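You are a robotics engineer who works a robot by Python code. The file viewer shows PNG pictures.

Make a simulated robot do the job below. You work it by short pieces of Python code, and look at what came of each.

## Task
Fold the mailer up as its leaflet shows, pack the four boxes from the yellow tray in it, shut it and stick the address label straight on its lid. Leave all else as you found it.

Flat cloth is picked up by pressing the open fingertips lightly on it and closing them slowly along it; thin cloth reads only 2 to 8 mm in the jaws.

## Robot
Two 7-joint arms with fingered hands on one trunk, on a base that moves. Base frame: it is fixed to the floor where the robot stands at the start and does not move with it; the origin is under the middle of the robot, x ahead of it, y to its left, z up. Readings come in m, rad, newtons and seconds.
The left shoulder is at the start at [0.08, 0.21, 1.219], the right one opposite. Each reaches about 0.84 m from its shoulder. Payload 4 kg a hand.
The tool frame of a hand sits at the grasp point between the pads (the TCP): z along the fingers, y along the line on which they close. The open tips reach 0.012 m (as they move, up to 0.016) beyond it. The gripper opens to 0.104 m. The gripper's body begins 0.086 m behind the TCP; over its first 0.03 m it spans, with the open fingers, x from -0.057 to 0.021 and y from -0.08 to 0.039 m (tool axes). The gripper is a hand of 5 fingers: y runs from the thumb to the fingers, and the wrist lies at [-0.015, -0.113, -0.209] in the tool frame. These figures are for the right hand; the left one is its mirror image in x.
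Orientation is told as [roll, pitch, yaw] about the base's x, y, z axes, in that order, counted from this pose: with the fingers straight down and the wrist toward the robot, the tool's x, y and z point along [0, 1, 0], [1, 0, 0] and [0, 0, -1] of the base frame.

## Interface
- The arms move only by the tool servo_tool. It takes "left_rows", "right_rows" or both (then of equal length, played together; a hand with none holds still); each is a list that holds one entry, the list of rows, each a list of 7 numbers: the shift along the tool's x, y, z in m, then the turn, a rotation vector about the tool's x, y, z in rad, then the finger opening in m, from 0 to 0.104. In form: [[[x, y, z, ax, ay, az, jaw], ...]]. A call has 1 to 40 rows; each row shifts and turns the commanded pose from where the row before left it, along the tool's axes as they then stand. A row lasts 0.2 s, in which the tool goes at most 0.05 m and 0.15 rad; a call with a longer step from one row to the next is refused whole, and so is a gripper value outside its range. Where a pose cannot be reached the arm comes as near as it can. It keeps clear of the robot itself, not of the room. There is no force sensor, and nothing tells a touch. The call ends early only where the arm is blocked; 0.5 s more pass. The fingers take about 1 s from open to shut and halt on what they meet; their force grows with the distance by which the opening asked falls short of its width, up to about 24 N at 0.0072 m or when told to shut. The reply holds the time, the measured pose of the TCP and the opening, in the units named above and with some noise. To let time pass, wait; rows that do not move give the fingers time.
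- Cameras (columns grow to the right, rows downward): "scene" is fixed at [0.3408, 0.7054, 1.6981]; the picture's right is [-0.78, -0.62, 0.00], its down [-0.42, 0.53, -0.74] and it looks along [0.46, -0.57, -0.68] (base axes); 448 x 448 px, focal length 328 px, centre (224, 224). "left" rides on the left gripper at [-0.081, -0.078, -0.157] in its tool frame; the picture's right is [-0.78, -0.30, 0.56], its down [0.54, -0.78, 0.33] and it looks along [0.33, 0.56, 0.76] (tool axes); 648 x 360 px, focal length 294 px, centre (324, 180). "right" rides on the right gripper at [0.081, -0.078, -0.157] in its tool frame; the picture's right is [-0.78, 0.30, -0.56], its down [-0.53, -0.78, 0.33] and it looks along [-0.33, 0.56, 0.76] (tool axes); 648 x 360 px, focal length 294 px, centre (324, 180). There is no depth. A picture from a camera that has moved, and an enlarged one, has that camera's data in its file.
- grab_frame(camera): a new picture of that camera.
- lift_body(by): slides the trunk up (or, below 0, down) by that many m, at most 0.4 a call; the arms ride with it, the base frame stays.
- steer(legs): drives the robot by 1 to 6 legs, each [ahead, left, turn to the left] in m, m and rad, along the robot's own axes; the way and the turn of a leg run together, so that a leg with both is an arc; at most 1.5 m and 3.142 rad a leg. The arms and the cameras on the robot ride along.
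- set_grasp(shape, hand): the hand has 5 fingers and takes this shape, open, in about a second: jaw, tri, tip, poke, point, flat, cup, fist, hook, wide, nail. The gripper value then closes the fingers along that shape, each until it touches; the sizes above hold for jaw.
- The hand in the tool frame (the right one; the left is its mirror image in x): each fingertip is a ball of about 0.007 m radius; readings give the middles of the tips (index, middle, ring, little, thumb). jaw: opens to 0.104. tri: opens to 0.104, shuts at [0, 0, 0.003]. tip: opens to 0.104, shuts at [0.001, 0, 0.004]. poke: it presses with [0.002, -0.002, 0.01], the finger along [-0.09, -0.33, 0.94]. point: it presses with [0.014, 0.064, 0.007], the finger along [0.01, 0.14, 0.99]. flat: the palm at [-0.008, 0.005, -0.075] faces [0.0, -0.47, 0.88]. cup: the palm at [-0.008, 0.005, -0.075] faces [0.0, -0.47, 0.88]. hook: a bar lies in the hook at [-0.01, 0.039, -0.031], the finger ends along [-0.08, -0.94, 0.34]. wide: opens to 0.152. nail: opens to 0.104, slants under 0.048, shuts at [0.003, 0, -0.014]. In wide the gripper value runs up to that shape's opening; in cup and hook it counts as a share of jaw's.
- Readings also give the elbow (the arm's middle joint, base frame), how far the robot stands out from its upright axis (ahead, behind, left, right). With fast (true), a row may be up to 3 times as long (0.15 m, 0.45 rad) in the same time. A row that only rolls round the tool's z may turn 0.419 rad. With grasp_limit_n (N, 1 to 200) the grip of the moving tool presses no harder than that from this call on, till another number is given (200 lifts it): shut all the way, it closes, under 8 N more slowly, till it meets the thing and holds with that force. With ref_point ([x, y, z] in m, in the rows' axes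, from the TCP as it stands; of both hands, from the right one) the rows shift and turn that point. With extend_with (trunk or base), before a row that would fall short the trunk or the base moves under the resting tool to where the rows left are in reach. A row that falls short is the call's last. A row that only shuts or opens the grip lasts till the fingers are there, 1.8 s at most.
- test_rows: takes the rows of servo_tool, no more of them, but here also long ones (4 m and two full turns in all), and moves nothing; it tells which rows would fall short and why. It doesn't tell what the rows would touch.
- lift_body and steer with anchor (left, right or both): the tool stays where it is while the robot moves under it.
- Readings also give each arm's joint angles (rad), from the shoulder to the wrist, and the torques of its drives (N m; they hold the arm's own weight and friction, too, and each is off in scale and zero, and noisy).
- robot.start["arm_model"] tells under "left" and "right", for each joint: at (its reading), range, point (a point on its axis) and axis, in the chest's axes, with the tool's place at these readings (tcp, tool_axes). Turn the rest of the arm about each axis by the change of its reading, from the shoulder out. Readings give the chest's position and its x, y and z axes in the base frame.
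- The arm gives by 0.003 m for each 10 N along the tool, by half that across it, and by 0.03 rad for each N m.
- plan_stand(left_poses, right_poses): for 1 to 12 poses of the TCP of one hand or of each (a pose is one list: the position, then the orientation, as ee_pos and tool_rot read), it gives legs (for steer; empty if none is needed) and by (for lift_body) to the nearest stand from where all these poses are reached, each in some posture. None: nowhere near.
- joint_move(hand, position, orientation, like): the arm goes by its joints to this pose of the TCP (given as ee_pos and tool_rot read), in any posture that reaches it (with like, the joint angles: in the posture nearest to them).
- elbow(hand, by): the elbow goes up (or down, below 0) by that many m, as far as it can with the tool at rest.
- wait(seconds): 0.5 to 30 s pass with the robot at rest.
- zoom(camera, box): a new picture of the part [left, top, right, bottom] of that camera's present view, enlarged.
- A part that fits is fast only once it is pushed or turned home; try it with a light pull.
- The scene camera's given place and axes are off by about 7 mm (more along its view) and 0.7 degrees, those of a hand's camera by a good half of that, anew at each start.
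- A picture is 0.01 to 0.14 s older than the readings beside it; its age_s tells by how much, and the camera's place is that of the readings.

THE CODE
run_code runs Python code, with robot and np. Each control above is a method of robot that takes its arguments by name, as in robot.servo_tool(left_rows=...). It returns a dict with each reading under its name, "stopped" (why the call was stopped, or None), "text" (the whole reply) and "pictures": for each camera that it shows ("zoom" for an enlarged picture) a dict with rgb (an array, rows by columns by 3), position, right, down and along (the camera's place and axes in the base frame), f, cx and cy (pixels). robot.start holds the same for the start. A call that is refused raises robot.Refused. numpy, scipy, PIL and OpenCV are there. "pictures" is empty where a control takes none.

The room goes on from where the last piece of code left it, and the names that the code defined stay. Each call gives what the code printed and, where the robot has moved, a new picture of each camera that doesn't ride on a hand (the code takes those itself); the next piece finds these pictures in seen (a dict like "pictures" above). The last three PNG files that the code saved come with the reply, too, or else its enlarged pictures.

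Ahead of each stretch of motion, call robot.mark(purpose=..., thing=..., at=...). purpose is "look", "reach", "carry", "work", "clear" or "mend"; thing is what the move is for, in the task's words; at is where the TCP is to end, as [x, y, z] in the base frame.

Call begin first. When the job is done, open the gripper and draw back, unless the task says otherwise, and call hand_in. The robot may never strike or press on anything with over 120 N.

Request:
begin()

```text
The code runs in /workdir/runs/start0.
clock: 0.0
left_ee_pos: [0.49, 0.0594, 1.0136]
left_tool_rot: [-0.001, 0.005, 0.0]
left_finger_gap: 0.1037
left_shape: jaw
left_fingertips: [[-0.0064, 0.0583, 0.0023], [0.0111, 0.0592, 0.0044], [0.028, 0.0601, 0.0006], [0.043, 0.0561, -0.0189], [0.0003, -0.0584, 0.0025]]
left_joint angles: [-0.347, 0.654, -0.105, 1.871, -0.215, -1.922, 0.312]
left_joint torques: [1.07, 10.25, -0.33, 4.0, -0.4, 0.76, -0.08]
left_elbow: [0.236, 0.1554, 0.967]
right_ee_pos: [0.3913, -0.2993, 0.9907]
right_tool_rot: [0.0, 0.001, 0.0]
right_finger_gap: 0.1035
right_shape: jaw
right_fingertips: [[0.0066, 0.0581, 0.0026], [-0.0103, 0.0587, 0.0042], [-0.0275, 0.0596, 0.0], [-0.0432, 0.0569, -0.0193], [0.0001, -0.0597, 0.0016]]
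right_joint angles: [0.428, 0.365, 0.066, 2.25, 0.297, -2.012, -0.286]
right_joint torques: [0.56, 6.95, -0.33, 2.73, 0.2, 1.21, 0.0]
right_elbow: [0.1609, -0.2463, 0.9323]
trunk travel left (down, up): [-0.594, 0.246]
robot x, y, heading: [-0.0001, -0.0006, -0.002]
stands out: [0.566, 0.27, 0.292, 0.362]
chest position: [0.0025, -0.0009, 1.2181]
chest axes: [[1.0, 0.0, -0.0022], [0.0, 1.0, 0.0006], [0.0022, -0.0006, 1.0]]
at 0 s; pictures: scene
```

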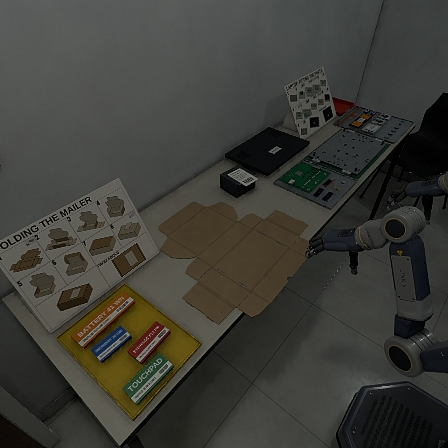

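```python
import numpy as np, json
from PIL import Image
print(robot.start.keys())
print(robot.start['arm_model'])
def save(p,name,scale=1,gain=1.0):
    a=np.clip(p['rgb'].astype(float)*gain,0,255).astype(np.uint8)
    im=Image.fromarray(a)
    if scale!=1: im=im.resize((int(im.width*scale),int(im.height*scale)),Image.LANCZOS)
    im.save(name)
s0=robot.start['pictures']['scene']
print({k:v for k,v in s0.items() if k!='rgb'})
z=robot.zoom(camera='scene',box=[0,170,170,340])
print(z['text'])
zl=z['pictures']['zoom']; print(zl['rgb'].shape)
save(zl,'leaflet.png',2,1.8)
z=robot.zoom(camera='scene',box=[150,160,320,330])
zm=z['pictures']['zoom']; save(zm,'mailer.png',2,1.8)
z=robot.zoom(camera='scene',box=[50,275,210,435])
zt=z['pictures']['zoom']; save(zt,'tray.png',2,1.8)
```

```text
dict_keys(['stopped', 'text', 'clock', 'left_ee_pos', 'left_tool_rot', 'left_finger_gap', 'left_shape', 'left_fingertips', 'left_joint angles', 'left_joint torques', 'left_elbow', 'right_ee_pos', 'right_tool_rot', 'right_finger_gap', 'right_shape', 'right_fingertips', 'right_joint angles', 'right_joint torques', 'right_elbow', 'trunk travel left (down, up)', 'robot x, y, heading', 'stands out', 'chest position', 'chest axes', 'pictures', 'arm_model'])
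{'left': {'at': [-0.34697, 0.6538, -0.10385, 1.87169, -0.21485, -1.92178, 0.31206], 'range': [[-1.8675, 1.8675], [-1.15192, 2.16421], [-2.56563, 2.56563], [0.03491, 2.56563], [-2.86234, 2.86234], [-2.00713, 2.00713], [-3.00197, 3.00197]], 'point': [[0.0772, 0.2108, 0.0701], [0.0773, 0.2108, 0.0001], [0.129, 0.1921, -0.0712], [0.2353, 0.1559, -0.2497], [0.2686, 0.1344, -0.16], [0.3714, 0.0757, 0.0061], [0.4137, 0.0757, -0.0497]], 'axis': [[-0.0022, 0.0006, 1.0], [-0.3401, -0.9404, -0.0001], [-0.5737, 0.2073, 0.7924], [-0.4155, -0.9074, -0.0634], [-0.5041, 0.2877, -0.8143], [-0.2445, -0.9518, -0.185], [-0.6045, 0.0005, 0.7966]], 'slides': [False, False, False, False, False, False, False], 'tcp': [0.4856, 0.0606, -0.2027], 'tool_axes': [[0.0, 1.0, -0.0006], [1.0, 0.0, 0.0033], [0.0033, -0.0006, -1.0]]}, 'right': {'at': [0.42743, 0.36547, 0.06632, 2.24955, 0.29653, -2.01254, -0.28554], 'range': [[-1.8675, 1.8675], [-1.15192, 2.16421], [-2.56563, 2.56563], [0.03491, 2.56563], [-2.86234, 2.86234], [-2.00713, 2.00713], [-3.00197, 3.00197]], 'point': [[0.0772, -0.2092, 0.0704], [0.0773, -0.2092, 0.0004], [0.1068, -0.2226, -0.0836], [0.1591, -0.2449, -0.2867], [0.1853, -0.2614, -0.1937], [0.2735, -0.3132, -0.0172], [0.3158, -0.3133, -0.073]], 'axis': [[0.0022, -0.0006, -1.0], [-0.4146, -0.91, -0.0003], [0.3273, -0.1488, -0.9332], [-0.47, -0.8824, -0.0242], [0.4327, -0.2541, 0.865], [-0.2246, -0.9596, -0.1695], [0.6043, -0.0007, -0.7967]], 'slides': [False, False, False, False, False, False, False], 'tcp': [0.3877, -0.2984, -0.2261], 'tool_axes': [[0.0002, 1.0, -0.0007], [1.0, -0.0002, 0.0032], [0.0032, -0.0007, -1.0]]}}
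{'position': array([0.3408, 0.7054, 1.6981]), 'right': array([-0.7814, -0.624 ,  0.    ]), 'down': array([-0.423 ,  0.5296, -0.7352]), 'along': array([ 0.4588, -0.5745, -0.6778]), 'f': 328.2, 'cx': 224.0, 'cy': 224.0, 'age_s': 0.045}
2.64 times; it has an f, cx and cy of its own
(448, 448, 3)
at 0 s; pictures: leaflet.png, mailer.png, tray.png
```

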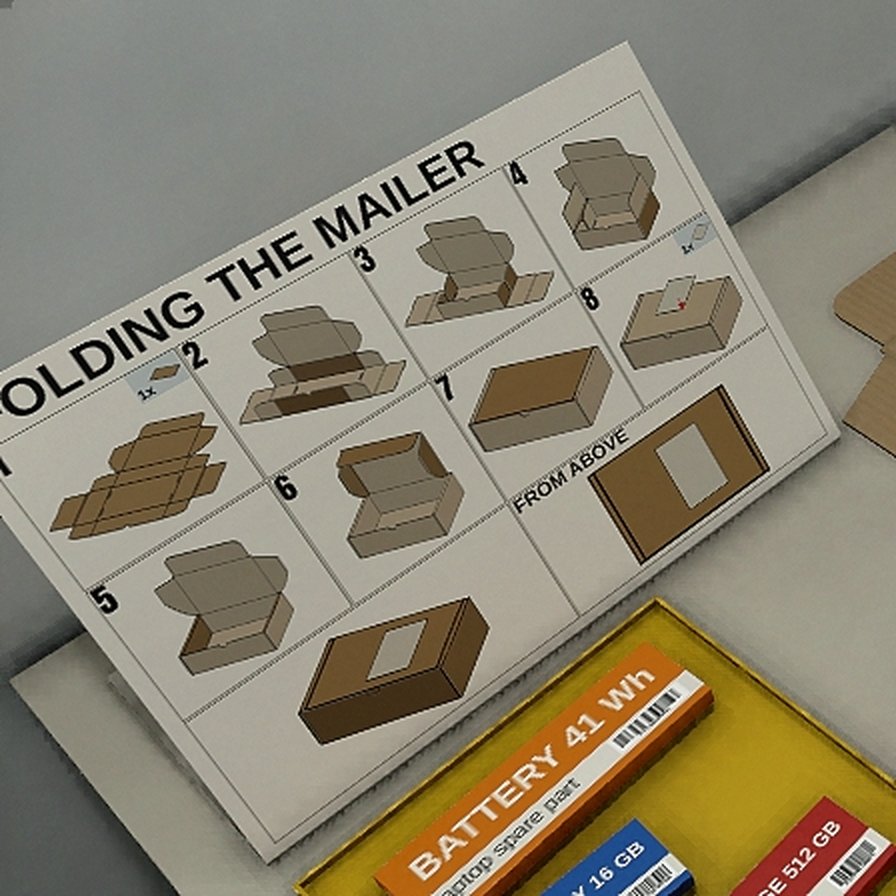

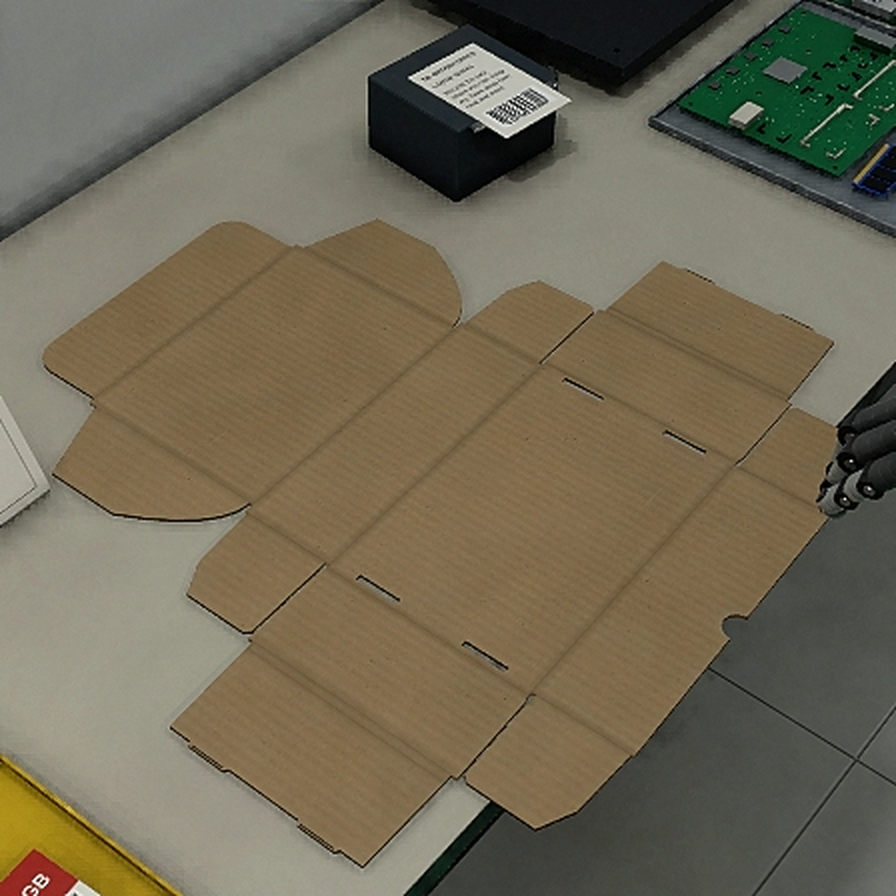

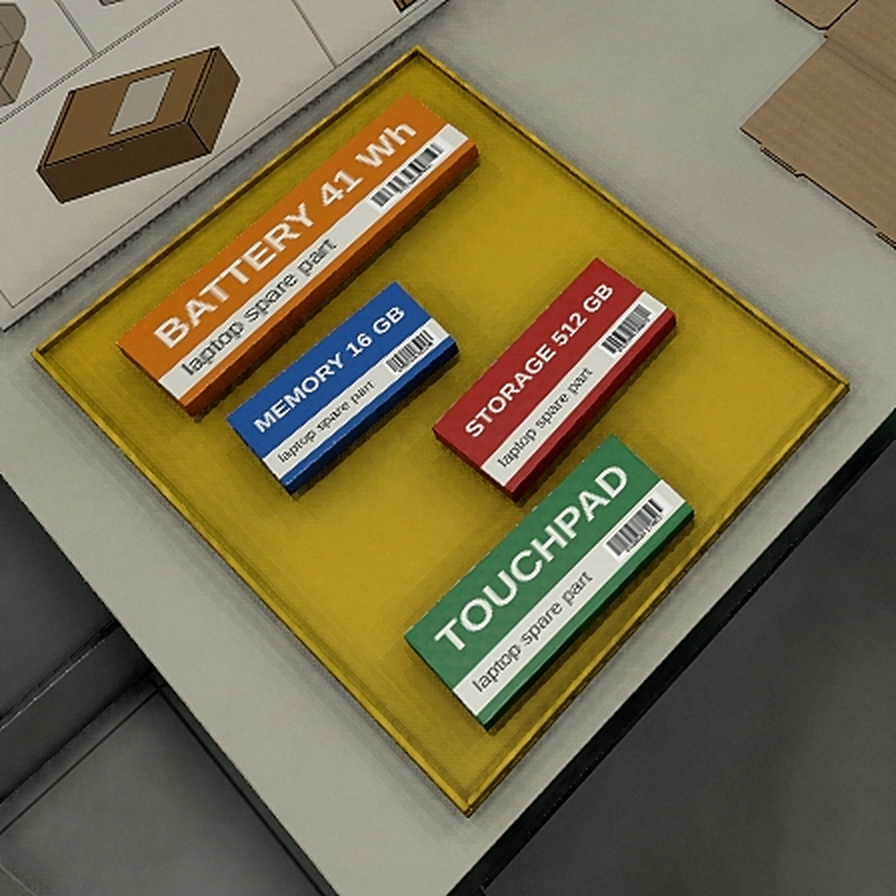

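```python
import cv2
def Z(box,cam='scene'):
    return robot.zoom(camera=cam,box=box)['pictures']['zoom']
# leaflet panels, 6x zoom => box about 60 px
def tile(ims,cols):
    rows=[np.hstack(ims[i:i+cols]) for i in range(0,len(ims),cols)]
    return np.vstack(rows)
def gainim(a,g): return np.clip(a.astype(float)*g,0,255).astype(np.uint8)
# centres of panels in the scene picture
cs=[(140,475),(320,365),(480,275),(610,195),(225,605),(400,495),(540,400),(682,315)]
ims=[]
for (u,v) in cs:
    u=u/896*170; v=v/896*170+170
    b=[max(0,u-22),v-22,max(0,u-22)+44,v+22]
    p=Z([int(round(x)) for x in b])
    ims.append(cv2.resize(gainim(p['rgb'],1.9),(600,600),interpolation=cv2.INTER_CUBIC))
Image.fromarray(tile(ims[:4],2)).save('l1.png')
Image.fromarray(tile(ims[4:],2)).save('l2.png')
L=robot.grab_frame(camera='left')['pictures']['left']
R=robot.grab_frame(camera='right')['pictures']['right']
Image.fromarray(np.vstack([gainim(L['rgb'],1.3),gainim(R['rgb'],1.3)])).resize((1296,1440),Image.LANCZOS).save('h.png')
for p in (L,R): print({k:v for k,v in p.items() if k!='rgb'})
```

```text
{'position': array([ 0.4122, -0.0228,  1.1708]), 'right': array([-0.2955, -0.7756, -0.5577]), 'down': array([-0.7785,  0.5338, -0.3301]), 'along': array([ 0.5538,  0.3366, -0.7616]), 'f': 294.1, 'cx': 324.0, 'cy': 180.0, 'age_s': 0.047}
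{'position': array([ 0.3143, -0.2176,  1.1476]), 'right': array([ 0.2959, -0.7774,  0.5551]), 'down': array([-0.7774, -0.5336, -0.3329]), 'along': array([ 0.555 , -0.333 , -0.7623]), 'f': 294.1, 'cx': 324.0, 'cy': 180.0, 'age_s': 0.052}
at 0 s; pictures: l1.png, l2.png, h.png
```

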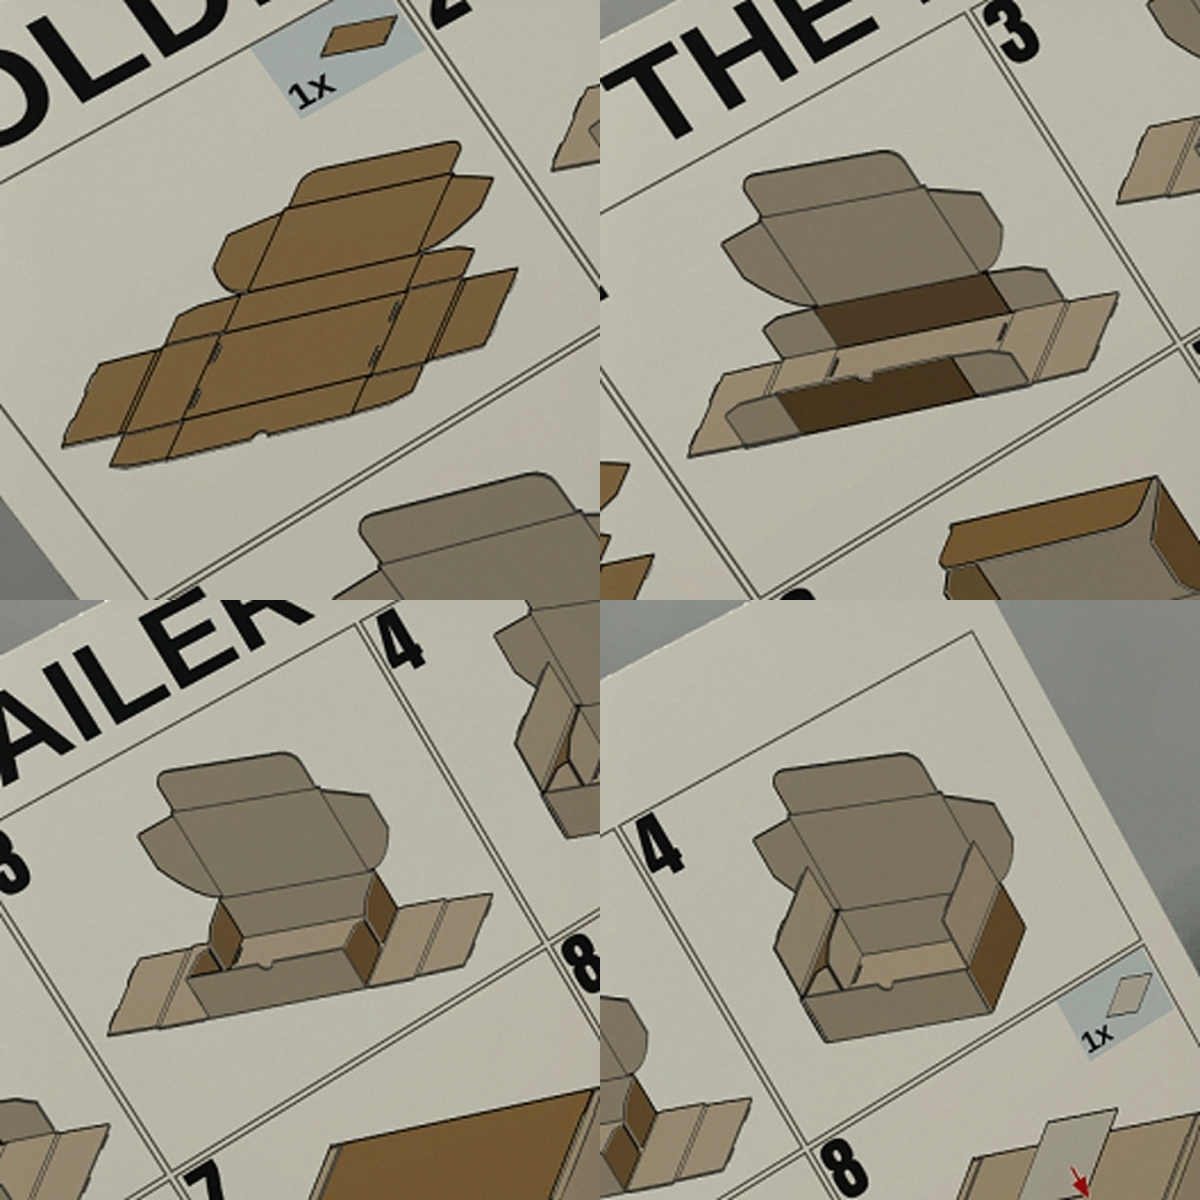

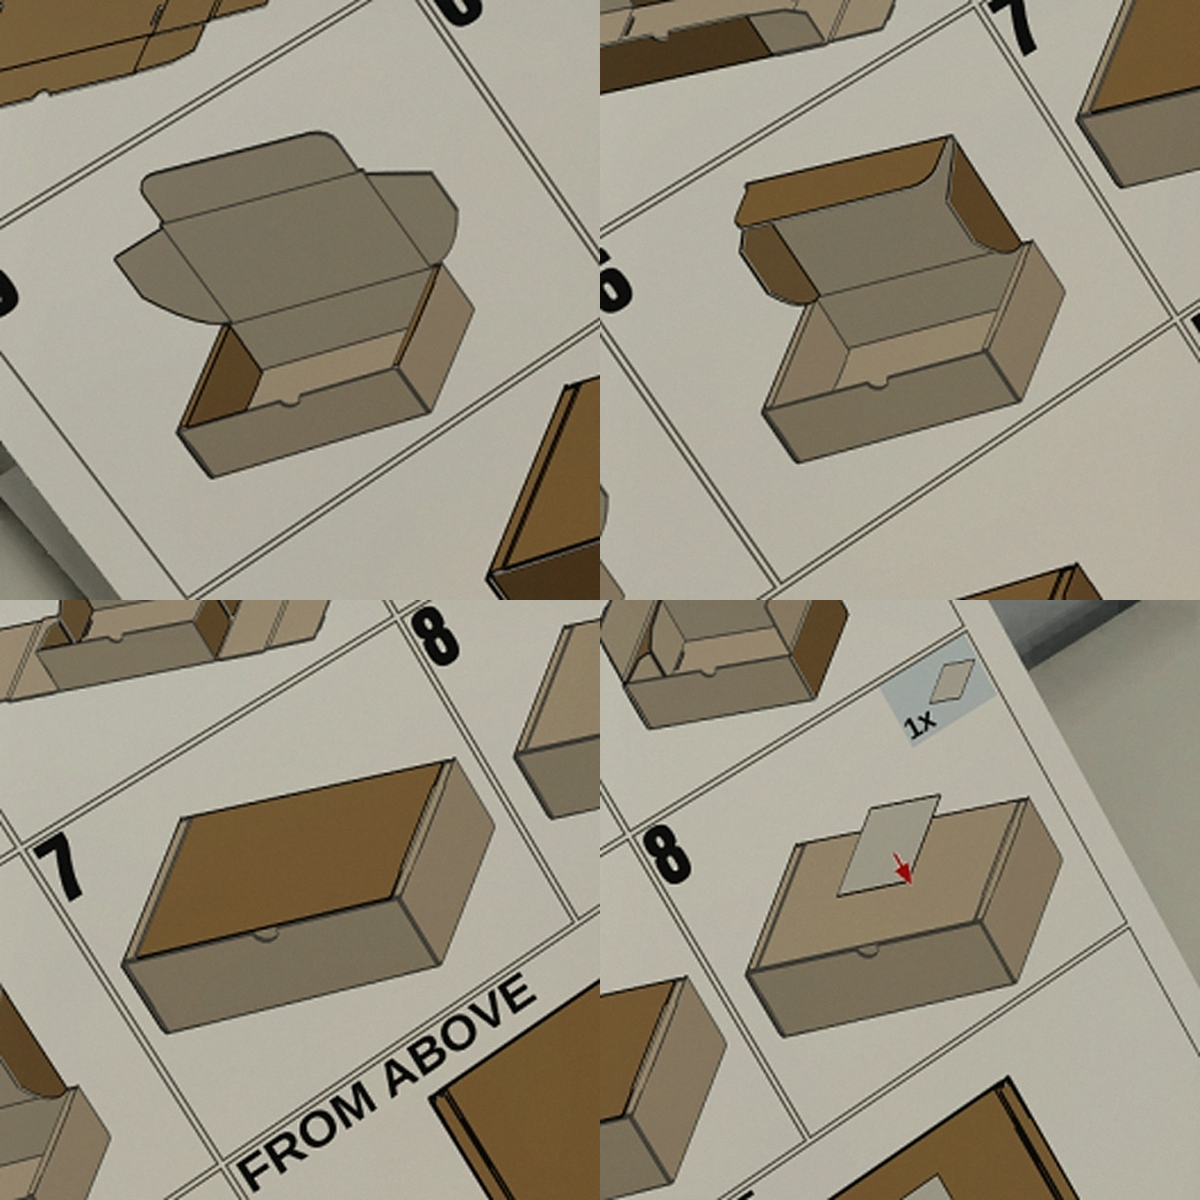

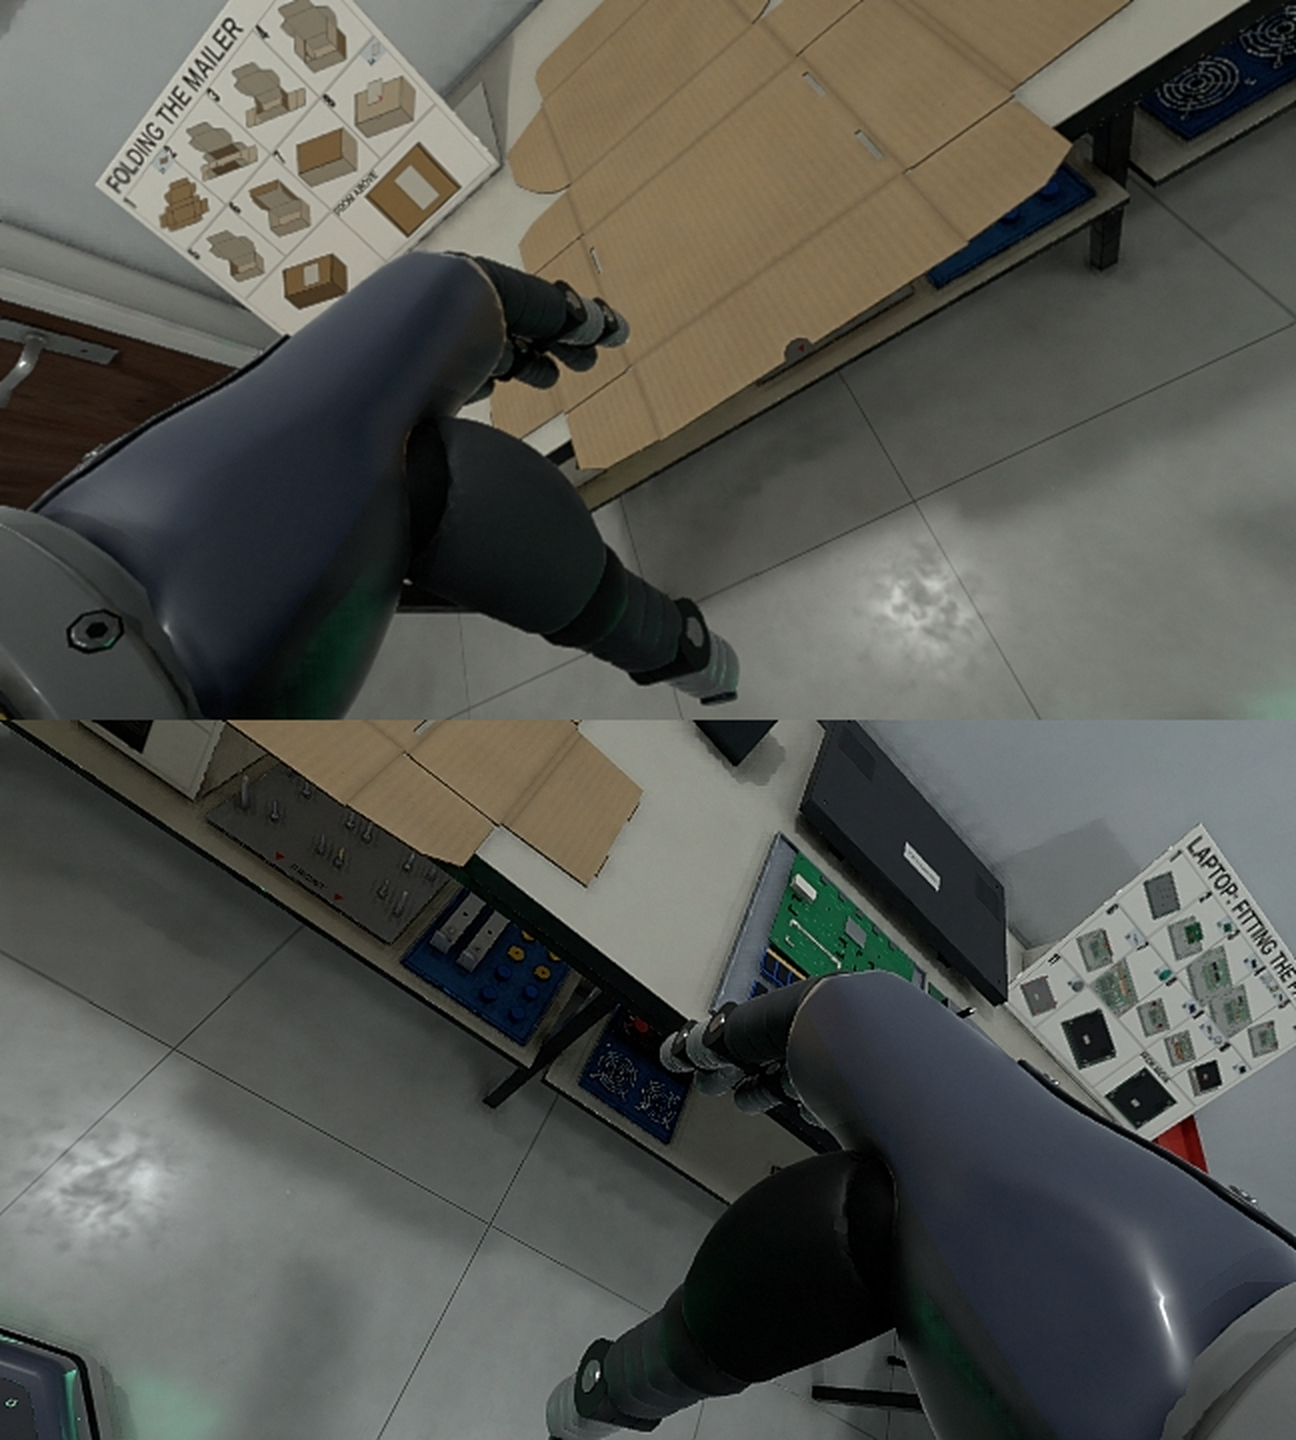

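```python
def ray(p,u,v):
    d=np.array(p['along'])+np.array(p['right'])*(u-p['cx'])/p['f']+np.array(p['down'])*(v-p['cy'])/p['f']
    return np.array(p['position']),d/np.linalg.norm(d)
def proj(p,X):
    X=np.asarray(X,float)-np.array(p['position'])
    z=X@np.array(p['along'])
    return np.stack([p['cx']+p['f']*(X@np.array(p['right']))/z,p['cy']+p['f']*(X@np.array(p['down']))/z],-1)
def tri(obs):
    A=np.zeros((3,3));b=np.zeros(3);rs=[]
    for p,u,v in obs:
        o,d=ray(p,u,v);M=np.eye(3)-np.outer(d,d);A+=M;b+=M@o;rs.append((o,M))
    X=np.linalg.solve(A,b)
    return X,[round(float(np.linalg.norm(M@(X-o))),4) for o,M in rs]
def onz(p,u,v,z):
    o,d=ray(p,u,v);return o+d*(z-o[2])/d[2]
np.set_printoptions(precision=4,suppress=True,linewidth=160)
pts={
 'slotRB':[(zm,583/2,388/2),(L,814/2,84/2)],
 'slotRF':[(zm,685/2,441/2),(L,868/2,144/2),],
 'slotLB':[(zm,378/2,588/2),(L,596/2,260/2)],
 'cornRF':[(zm,738/2,463/2),(L,906/2,173/2),(R,408/2,(755-720)/2)],
 'cornRB':[(zm,541/2,362/2),(L,800/2,55/2)],
 'cornLF':[(zm,533/2,696/2),(L,630/2,370/2)],
 'cornLB':[(zm,326/2,565/2),(L,582/2,235/2)],
 'sideRF':[(zm,833/2,343/2),(R,590/2,(885-720)/2)],
 'sideRB':[(zm,663/2,262/2),(R,642/2,(792-720)/2)],
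 'earLF':[(zm,535/2,829/2),(L,580/2,467/2)],
}
for k,o in pts.items(): print(k,*tri(o))
```

```text
slotRB [ 0.7915 -0.0827  0.8227] [0.0011, 0.0011]
slotRF [ 0.7063 -0.0824  0.8248] [0.0025, 0.0025]
slotLB [0.7966 0.1481 0.8144] [0.0018, 0.0018]
cornRF [ 0.6741 -0.0965  0.8123] [0.0049, 0.0067, 0.0047]
cornRB [ 0.833  -0.0896  0.8189] [0.001, 0.001]
cornLF [0.6706 0.1534 0.8133] [0.003, 0.003]
cornLB [0.8364 0.1536 0.8136] [0.0022, 0.0022]
sideRF [ 0.6793 -0.2529  0.8131] [0.0044, 0.0044]
sideRB [ 0.828  -0.2519  0.8123] [0.002, 0.002]
earLF [0.6194 0.2263 0.81  ] [0.0049, 0.0049]
at 0 s; pictures: none, as the robot has not moved
```

```python
from PIL import ImageDraw
def topview(ps,x0,x1,y0,y1,z,res=0.0005,gain=1.8,grid=0.05):
    # image up = +x, image right = -y
    xs=np.arange(x1,x0,-res); ys=np.arange(y1,y0,-res)
    X,Y=np.meshgrid(xs,ys,indexing='ij')
    P=np.stack([X,Y,np.full_like(X,z)],-1)
    out=np.zeros(X.shape+(3,),np.uint8)
    for p in ps:
        uv=proj(p,P).astype(np.float32)
        h,w=p['rgb'].shape[:2]
        m=(uv[...,0]>1)&(uv[...,0]<w-1)&(uv[...,1]>1)&(uv[...,1]<h-1)&(((P-p['position'])@np.array(p['along']))>0)
        im=cv2.remap(gainim(p['rgb'],gain),uv[...,0]-0.5,uv[...,1]-0.5,cv2.INTER_CUBIC)
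        out[m]=im[m]
    im=Image.fromarray(out);d=ImageDraw.Draw(im)
    if grid:
        for x in np.arange(np.ceil(x0/grid)*grid,x1,grid):
            r=(x1-x)/res; d.line([(0,r),(12,r)],fill=(255,0,0)); d.text((14,r-5),'%.2f'%x,fill=(255,0,0))
            for y in np.arange(np.ceil(y0/grid)*grid,y1,grid):
                c=(y1-y)/res; d.line([(c-3,r),(c+3,r)],fill=(255,0,0)); d.line([(c,r-3),(c,r+3)],fill=(255,0,0))
        for y in np.arange(np.ceil(y0/grid)*grid,y1,grid):
            c=(y1-y)/res; d.text((c-12,2),'%.2f'%y,fill=(255,0,0))
    return im
def tiles(box,n=2):
    l,t,r,b=box; w=(r-l)/n; h=(b-t)/n; out=[]
    for i in range(n):
        for j in range(n):
            out.append(Z([int(l+i*w-2),int(t+j*h-2),int(l+(i+1)*w+2),int(t+(j+1)*h+2)]))
    return out
T0=tiles([150,160,320,330],2)
topview([s0]+T0,0.58,1.18,-0.32,0.36,0.814).save('top.png')
topview([L],0.58,1.18,-0.32,0.36,0.814,gain=1.2).save('topL.png')
topview([s0,zl,zt,zm],0.55,1.3,-0.6,0.8,0.814,res=0.001).save('top2.png')
```

```text
at 0 s; pictures: top.png, topL.png, top2.png
```

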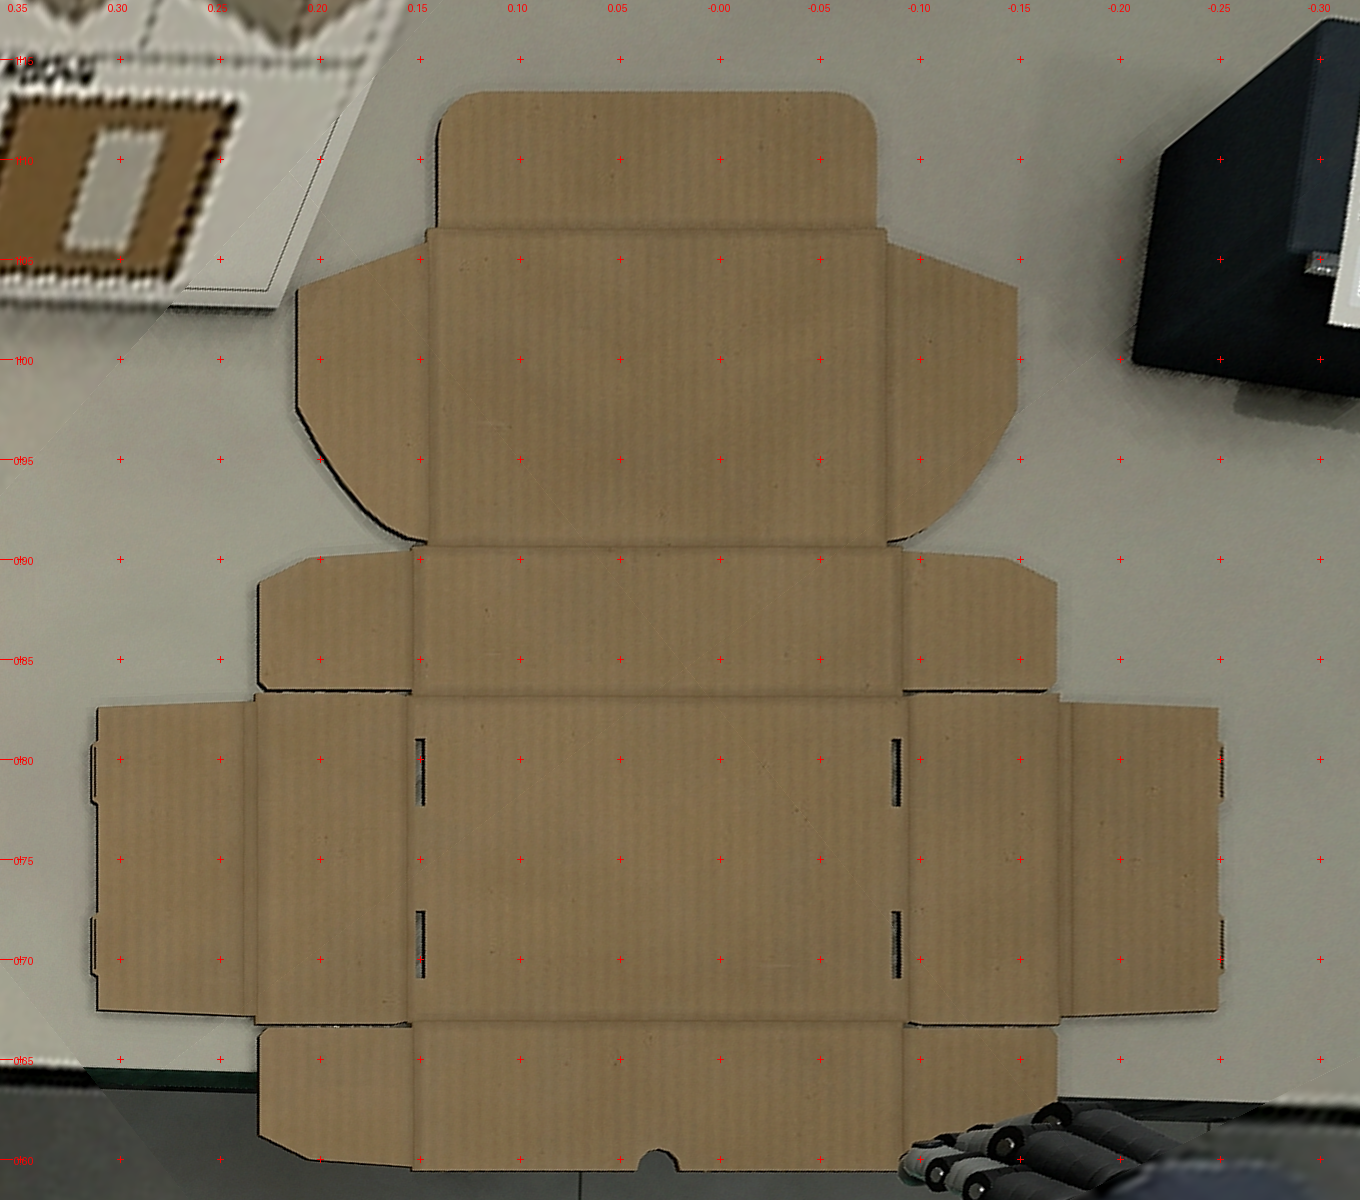

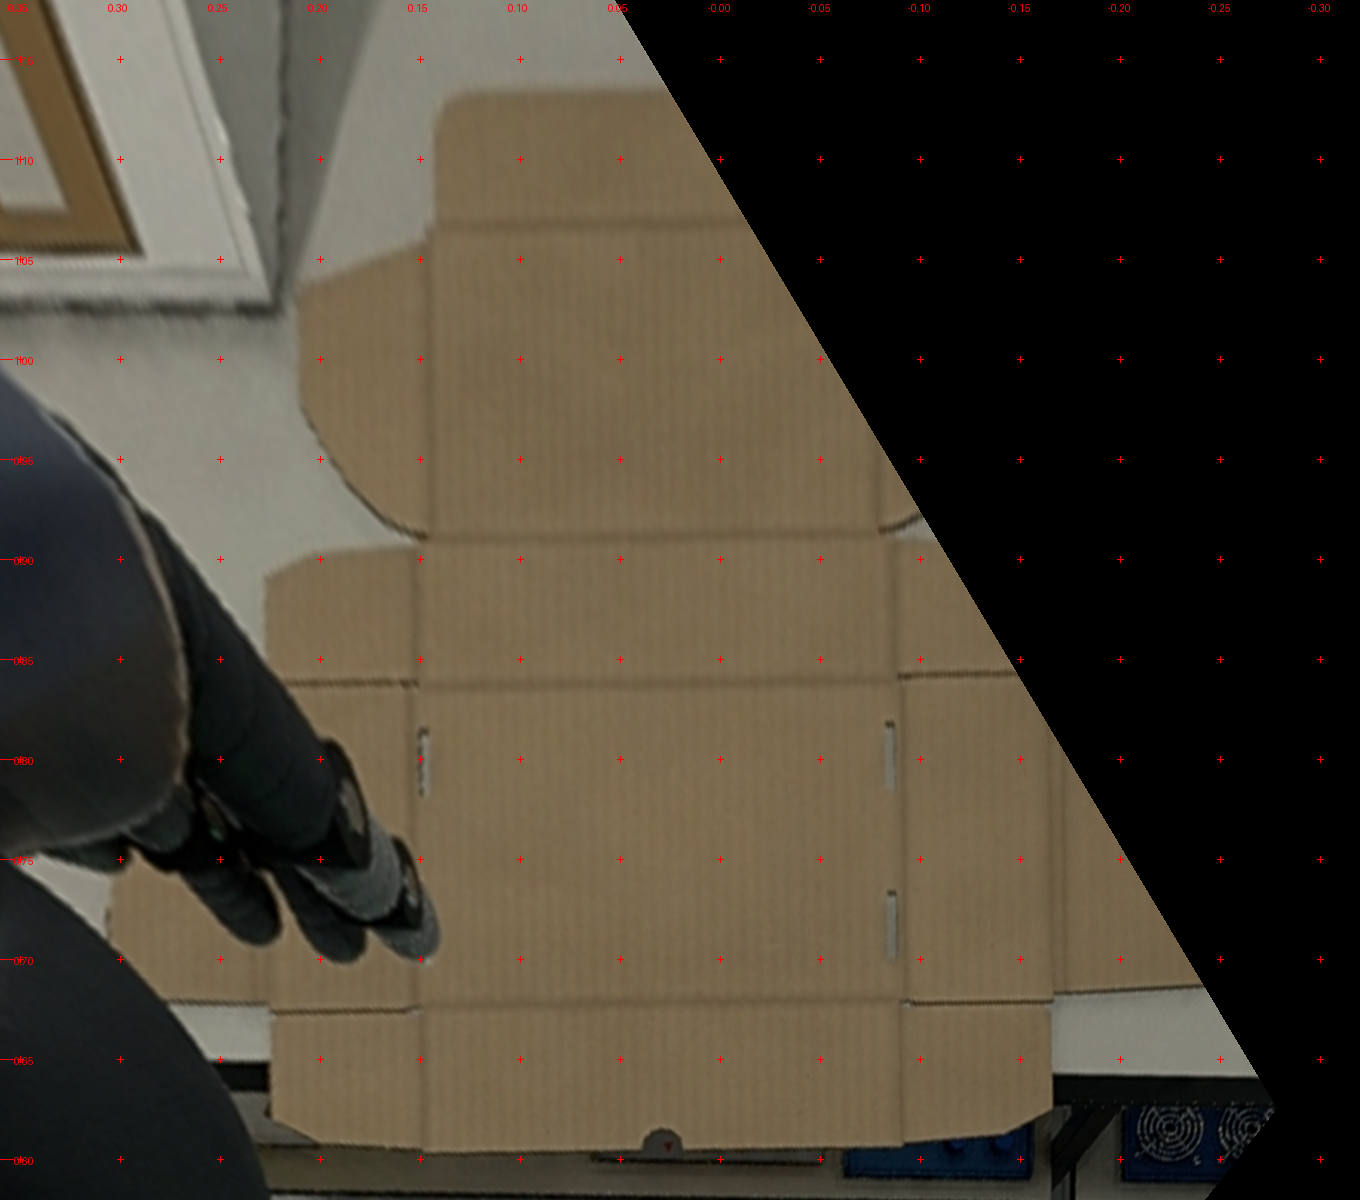

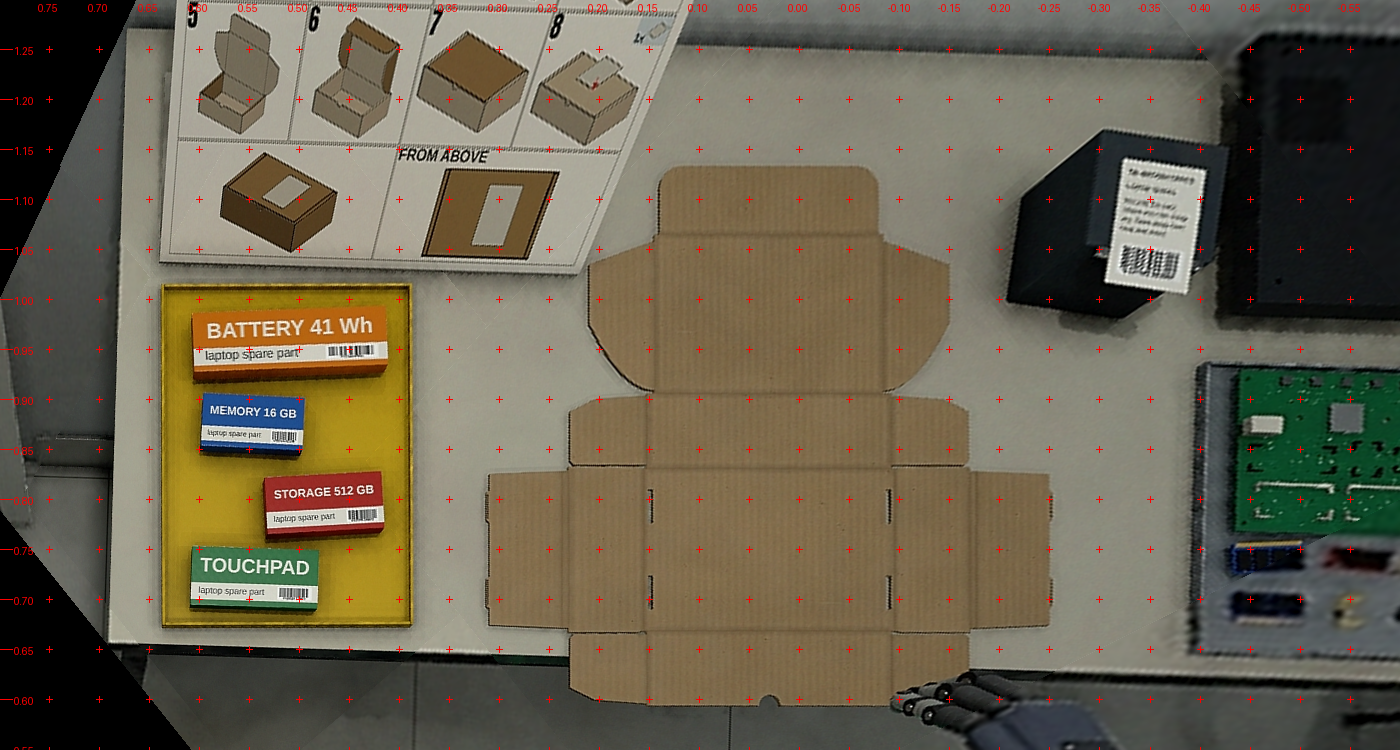

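```python
def ZP(P,half,cam='scene',ref=None):
    ref=ref or s0
    u,v=proj(ref,P); return Z([int(u-half),int(v-half),int(u+half),int(v+half)],cam)
def big(p,g=1.8,n=640): 
    a=gainim(p['rgb'],g); return cv2.resize(a,(n,int(n*a.shape[0]/a.shape[1])),interpolation=cv2.INTER_CUBIC)
ps=[ZP([0.70,0.29,0.814],22),ZP([0.93,0.19,0.814],22),ZP([0.99,-0.26,0.87],24),ZP([0.75,-0.2,0.814],26)]
Image.fromarray(tile([big(p) for p in ps],2)).save('a.png')
ps=[Z([50,275,105,330]),Z([105,235,155,285])]
Image.fromarray(tile([big(p) for p in ps],2)).save('b.png')
```

```text
at 0 s; pictures: a.png, b.png
```

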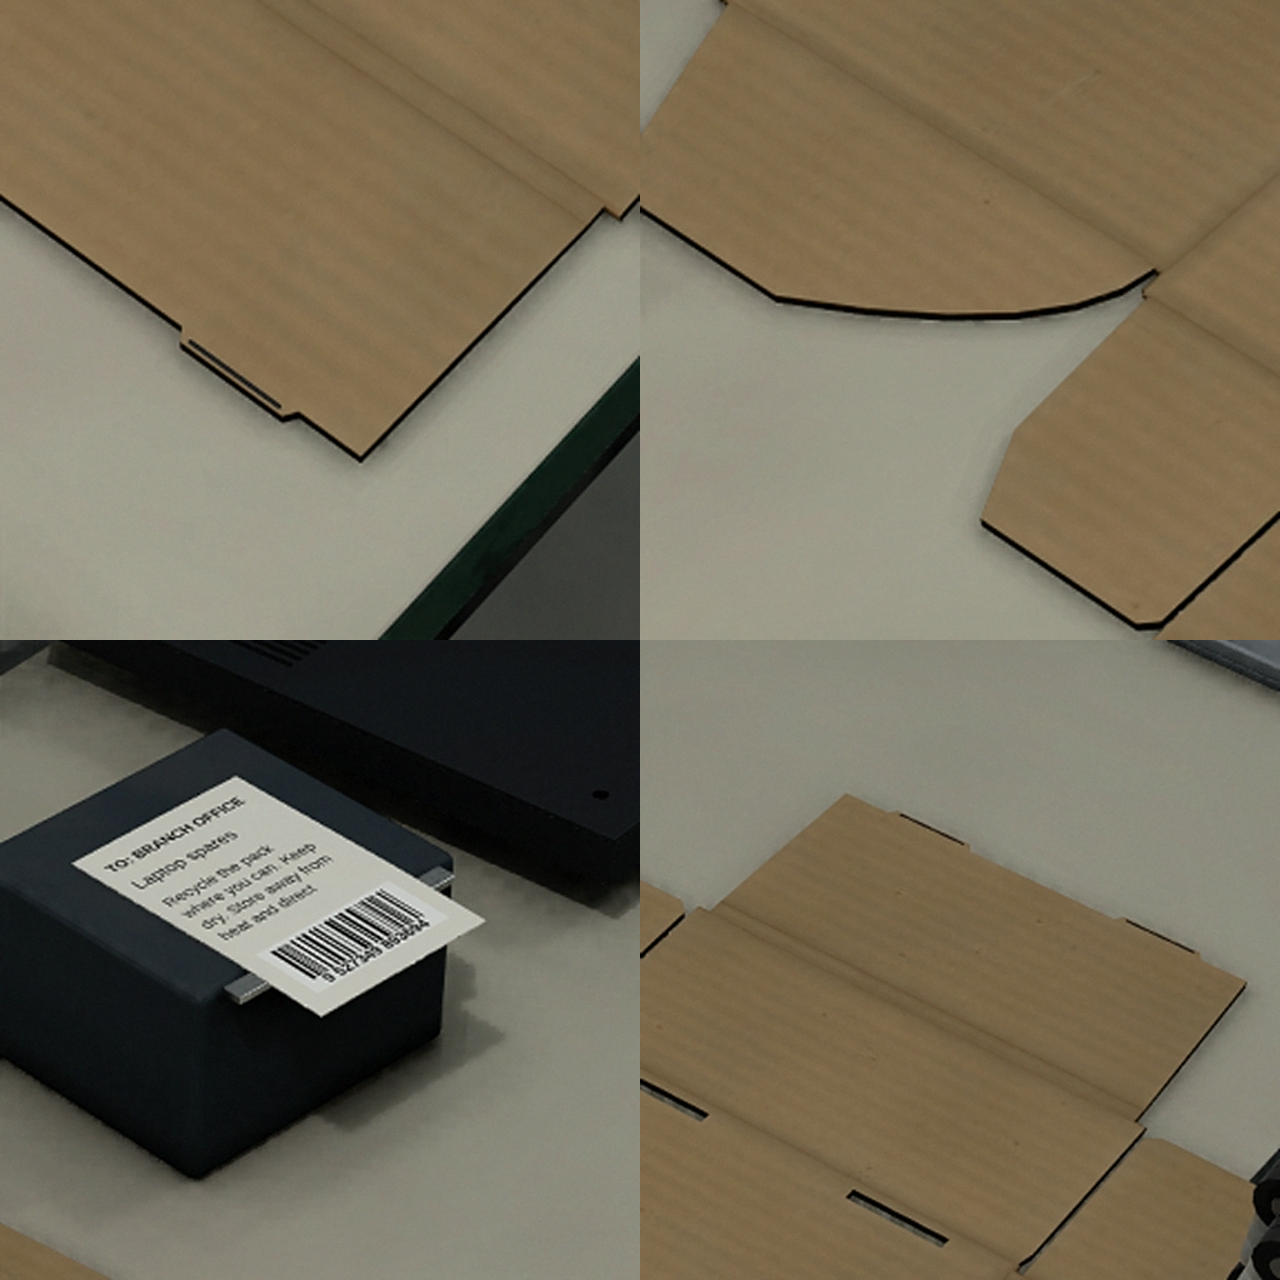

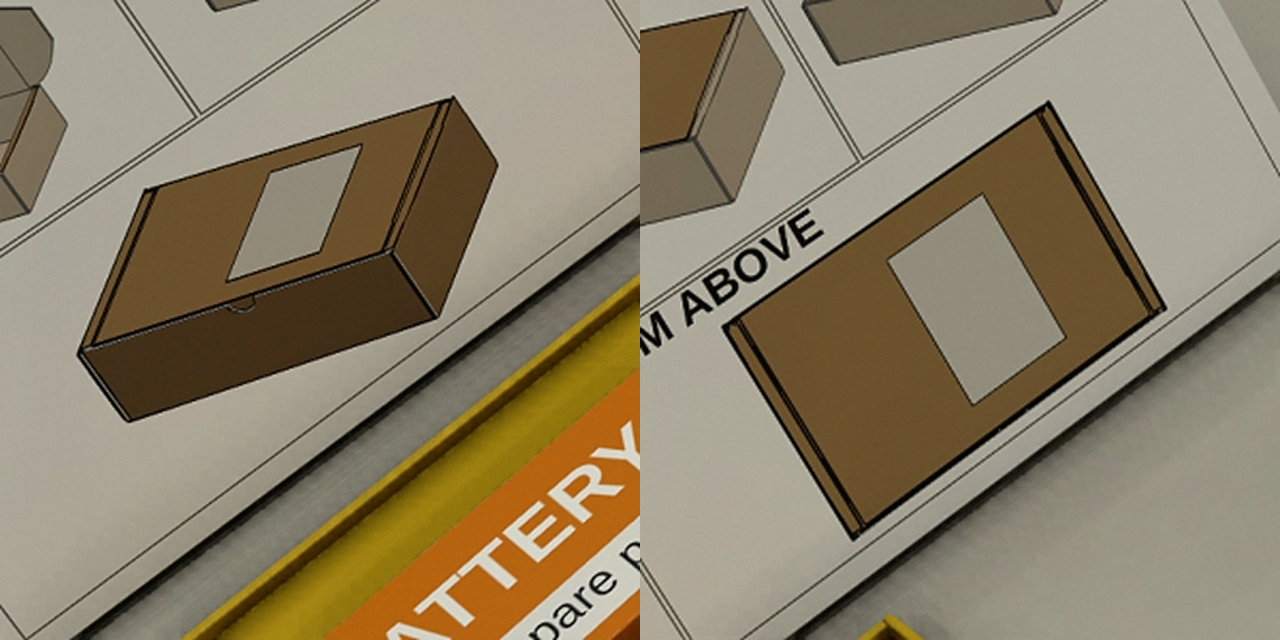

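```python
from scipy.spatial.transform import Rotation as Rot, Slerp
from scipy.optimize import least_squares
R0=np.array([[0,1,0],[1,0,0],[0,0,-1]],float).T
def RM(rpy): return Rot.from_euler('xyz',rpy).as_matrix()@R0
def RD(r,p,y): return RM(np.radians([r,p,y]))
def rpy(Rm): return Rot.from_matrix(Rm@R0.T).as_euler('xyz')
AM=robot.start['arm_model']
def fk(h,q,chest=None):
    m=AM[h]; Rm=np.eye(3); t=np.zeros(3); pts=[]
    for i in range(7):
        p=np.array(m['point'][i]); a=np.array(m['axis'][i]); a=a/np.linalg.norm(a)
        pts.append(Rm@p+t)
        Ri=Rot.from_rotvec(a*(q[i]-m['at'][i])).as_matrix()
        t=Rm@(p-Ri@p)+t; Rm=Rm@Ri
    P=Rm@np.array(m['tcp'])+t; Rt=Rm@np.array(m['tool_axes']).T
    pts=np.array(pts)
    if chest is not None:
        c,A=chest; return A@P+c, A@Rt, pts@A.T+c
    return P,Rt,pts
def chest_of(r): return np.array(r['chest position']),np.array(r['chest axes']).T
st=robot.start
for h in ('left','right'):
    P,Rt,pts=fk(h,st[h+'_joint angles'],chest_of(st)); print(P,st[h+'_ee_pos'],rpy(Rt)); print((pts-P)@Rt)
def ik(h,P,Rt,chest,q0,w=0.002):
    lo,hi=np.array(AM[h]['range']).T
    def f(q):
        p,r,_=fk(h,q,chest)
        return np.r_[p-P,0.3*Rot.from_matrix(r@Rt.T).as_rotvec(),w*(q-q0)]
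    s=least_squares(f,np.clip(q0,lo+0.021,hi-0.021),bounds=(lo+0.02,hi-0.02))
    e=f(s.x); return s.x,np.linalg.norm(e[:3]),np.linalg.norm(e[3:6])/0.3
ph=Z([298,195,418,315]); pr=Z([380,165,448,233])
def drawpts(p,pts,g=2.2,n=900,col=(255,0,0),r=None):
    a=big(p,g,n); s=n/p['rgb'].shape[1]; im=Image.fromarray(a); d=ImageDraw.Draw(im)
    for X in pts:
        u,v=proj(p,X)*s
        rr=3 if r is None else r*p['f']*s/((np.array(X)-p['position'])@np.array(p['along']))
        d.ellipse([u-rr,v-rr,u+rr,v+rr],outline=col)
    return np.array(im)
def tips(r,h): return np.array(r[h+'_ee_pos'])+np.array(r[h+'_fingertips'])@RM(r[h+'_tool_rot']).T
ph2=Z([298,222,362,286])
Image.fromarray(np.hstack([drawpts(ph,tips(st,'left'),r=0.007,n=700),drawpts(ph2,tips(st,'left'),r=0.007,n=700)])).save('a.png')
zl_=Z([200,110,400,360],'left'); zr_=Z([250,110,450,360],'right')
print(zl_['rgb'].shape)
Image.fromarray(np.vstack([drawpts(L,tips(st,'left'),g=1.6,r=0.007,n=1296),drawpts(R,tips(st,'right'),g=1.6,r=0.007,n=1296)])).save('b.png')
```

```text
[0.4876 0.0596 1.0142] [0.49, 0.0594, 1.0136] [ 0.001  -0.0007 -0.0008]
[[ 0.1502 -0.4077 -0.2741]
 [ 0.1502 -0.4078 -0.2041]
 [ 0.1315 -0.3563 -0.1326]
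 [ 0.0953 -0.2504  0.0462]
 [ 0.0738 -0.2168 -0.0434]
 [ 0.015  -0.1135 -0.2092]
 [ 0.015  -0.0714 -0.1532]]
[ 0.3897 -0.2992  0.991 ] [0.3913, -0.2993, 0.9907] [-0.0004 -0.0016  0.0002]
[[ 0.089  -0.3093 -0.2977]
 [ 0.089  -0.3095 -0.2277]
 [ 0.0757 -0.2804 -0.1436]
 [ 0.0536 -0.2289  0.0597]
 [ 0.037  -0.2024 -0.0331]
 [-0.015  -0.1135 -0.2093]
 [-0.015  -0.0714 -0.1533]]
(360, 648, 3)
at 0 s; pictures: a.png, b.png
```

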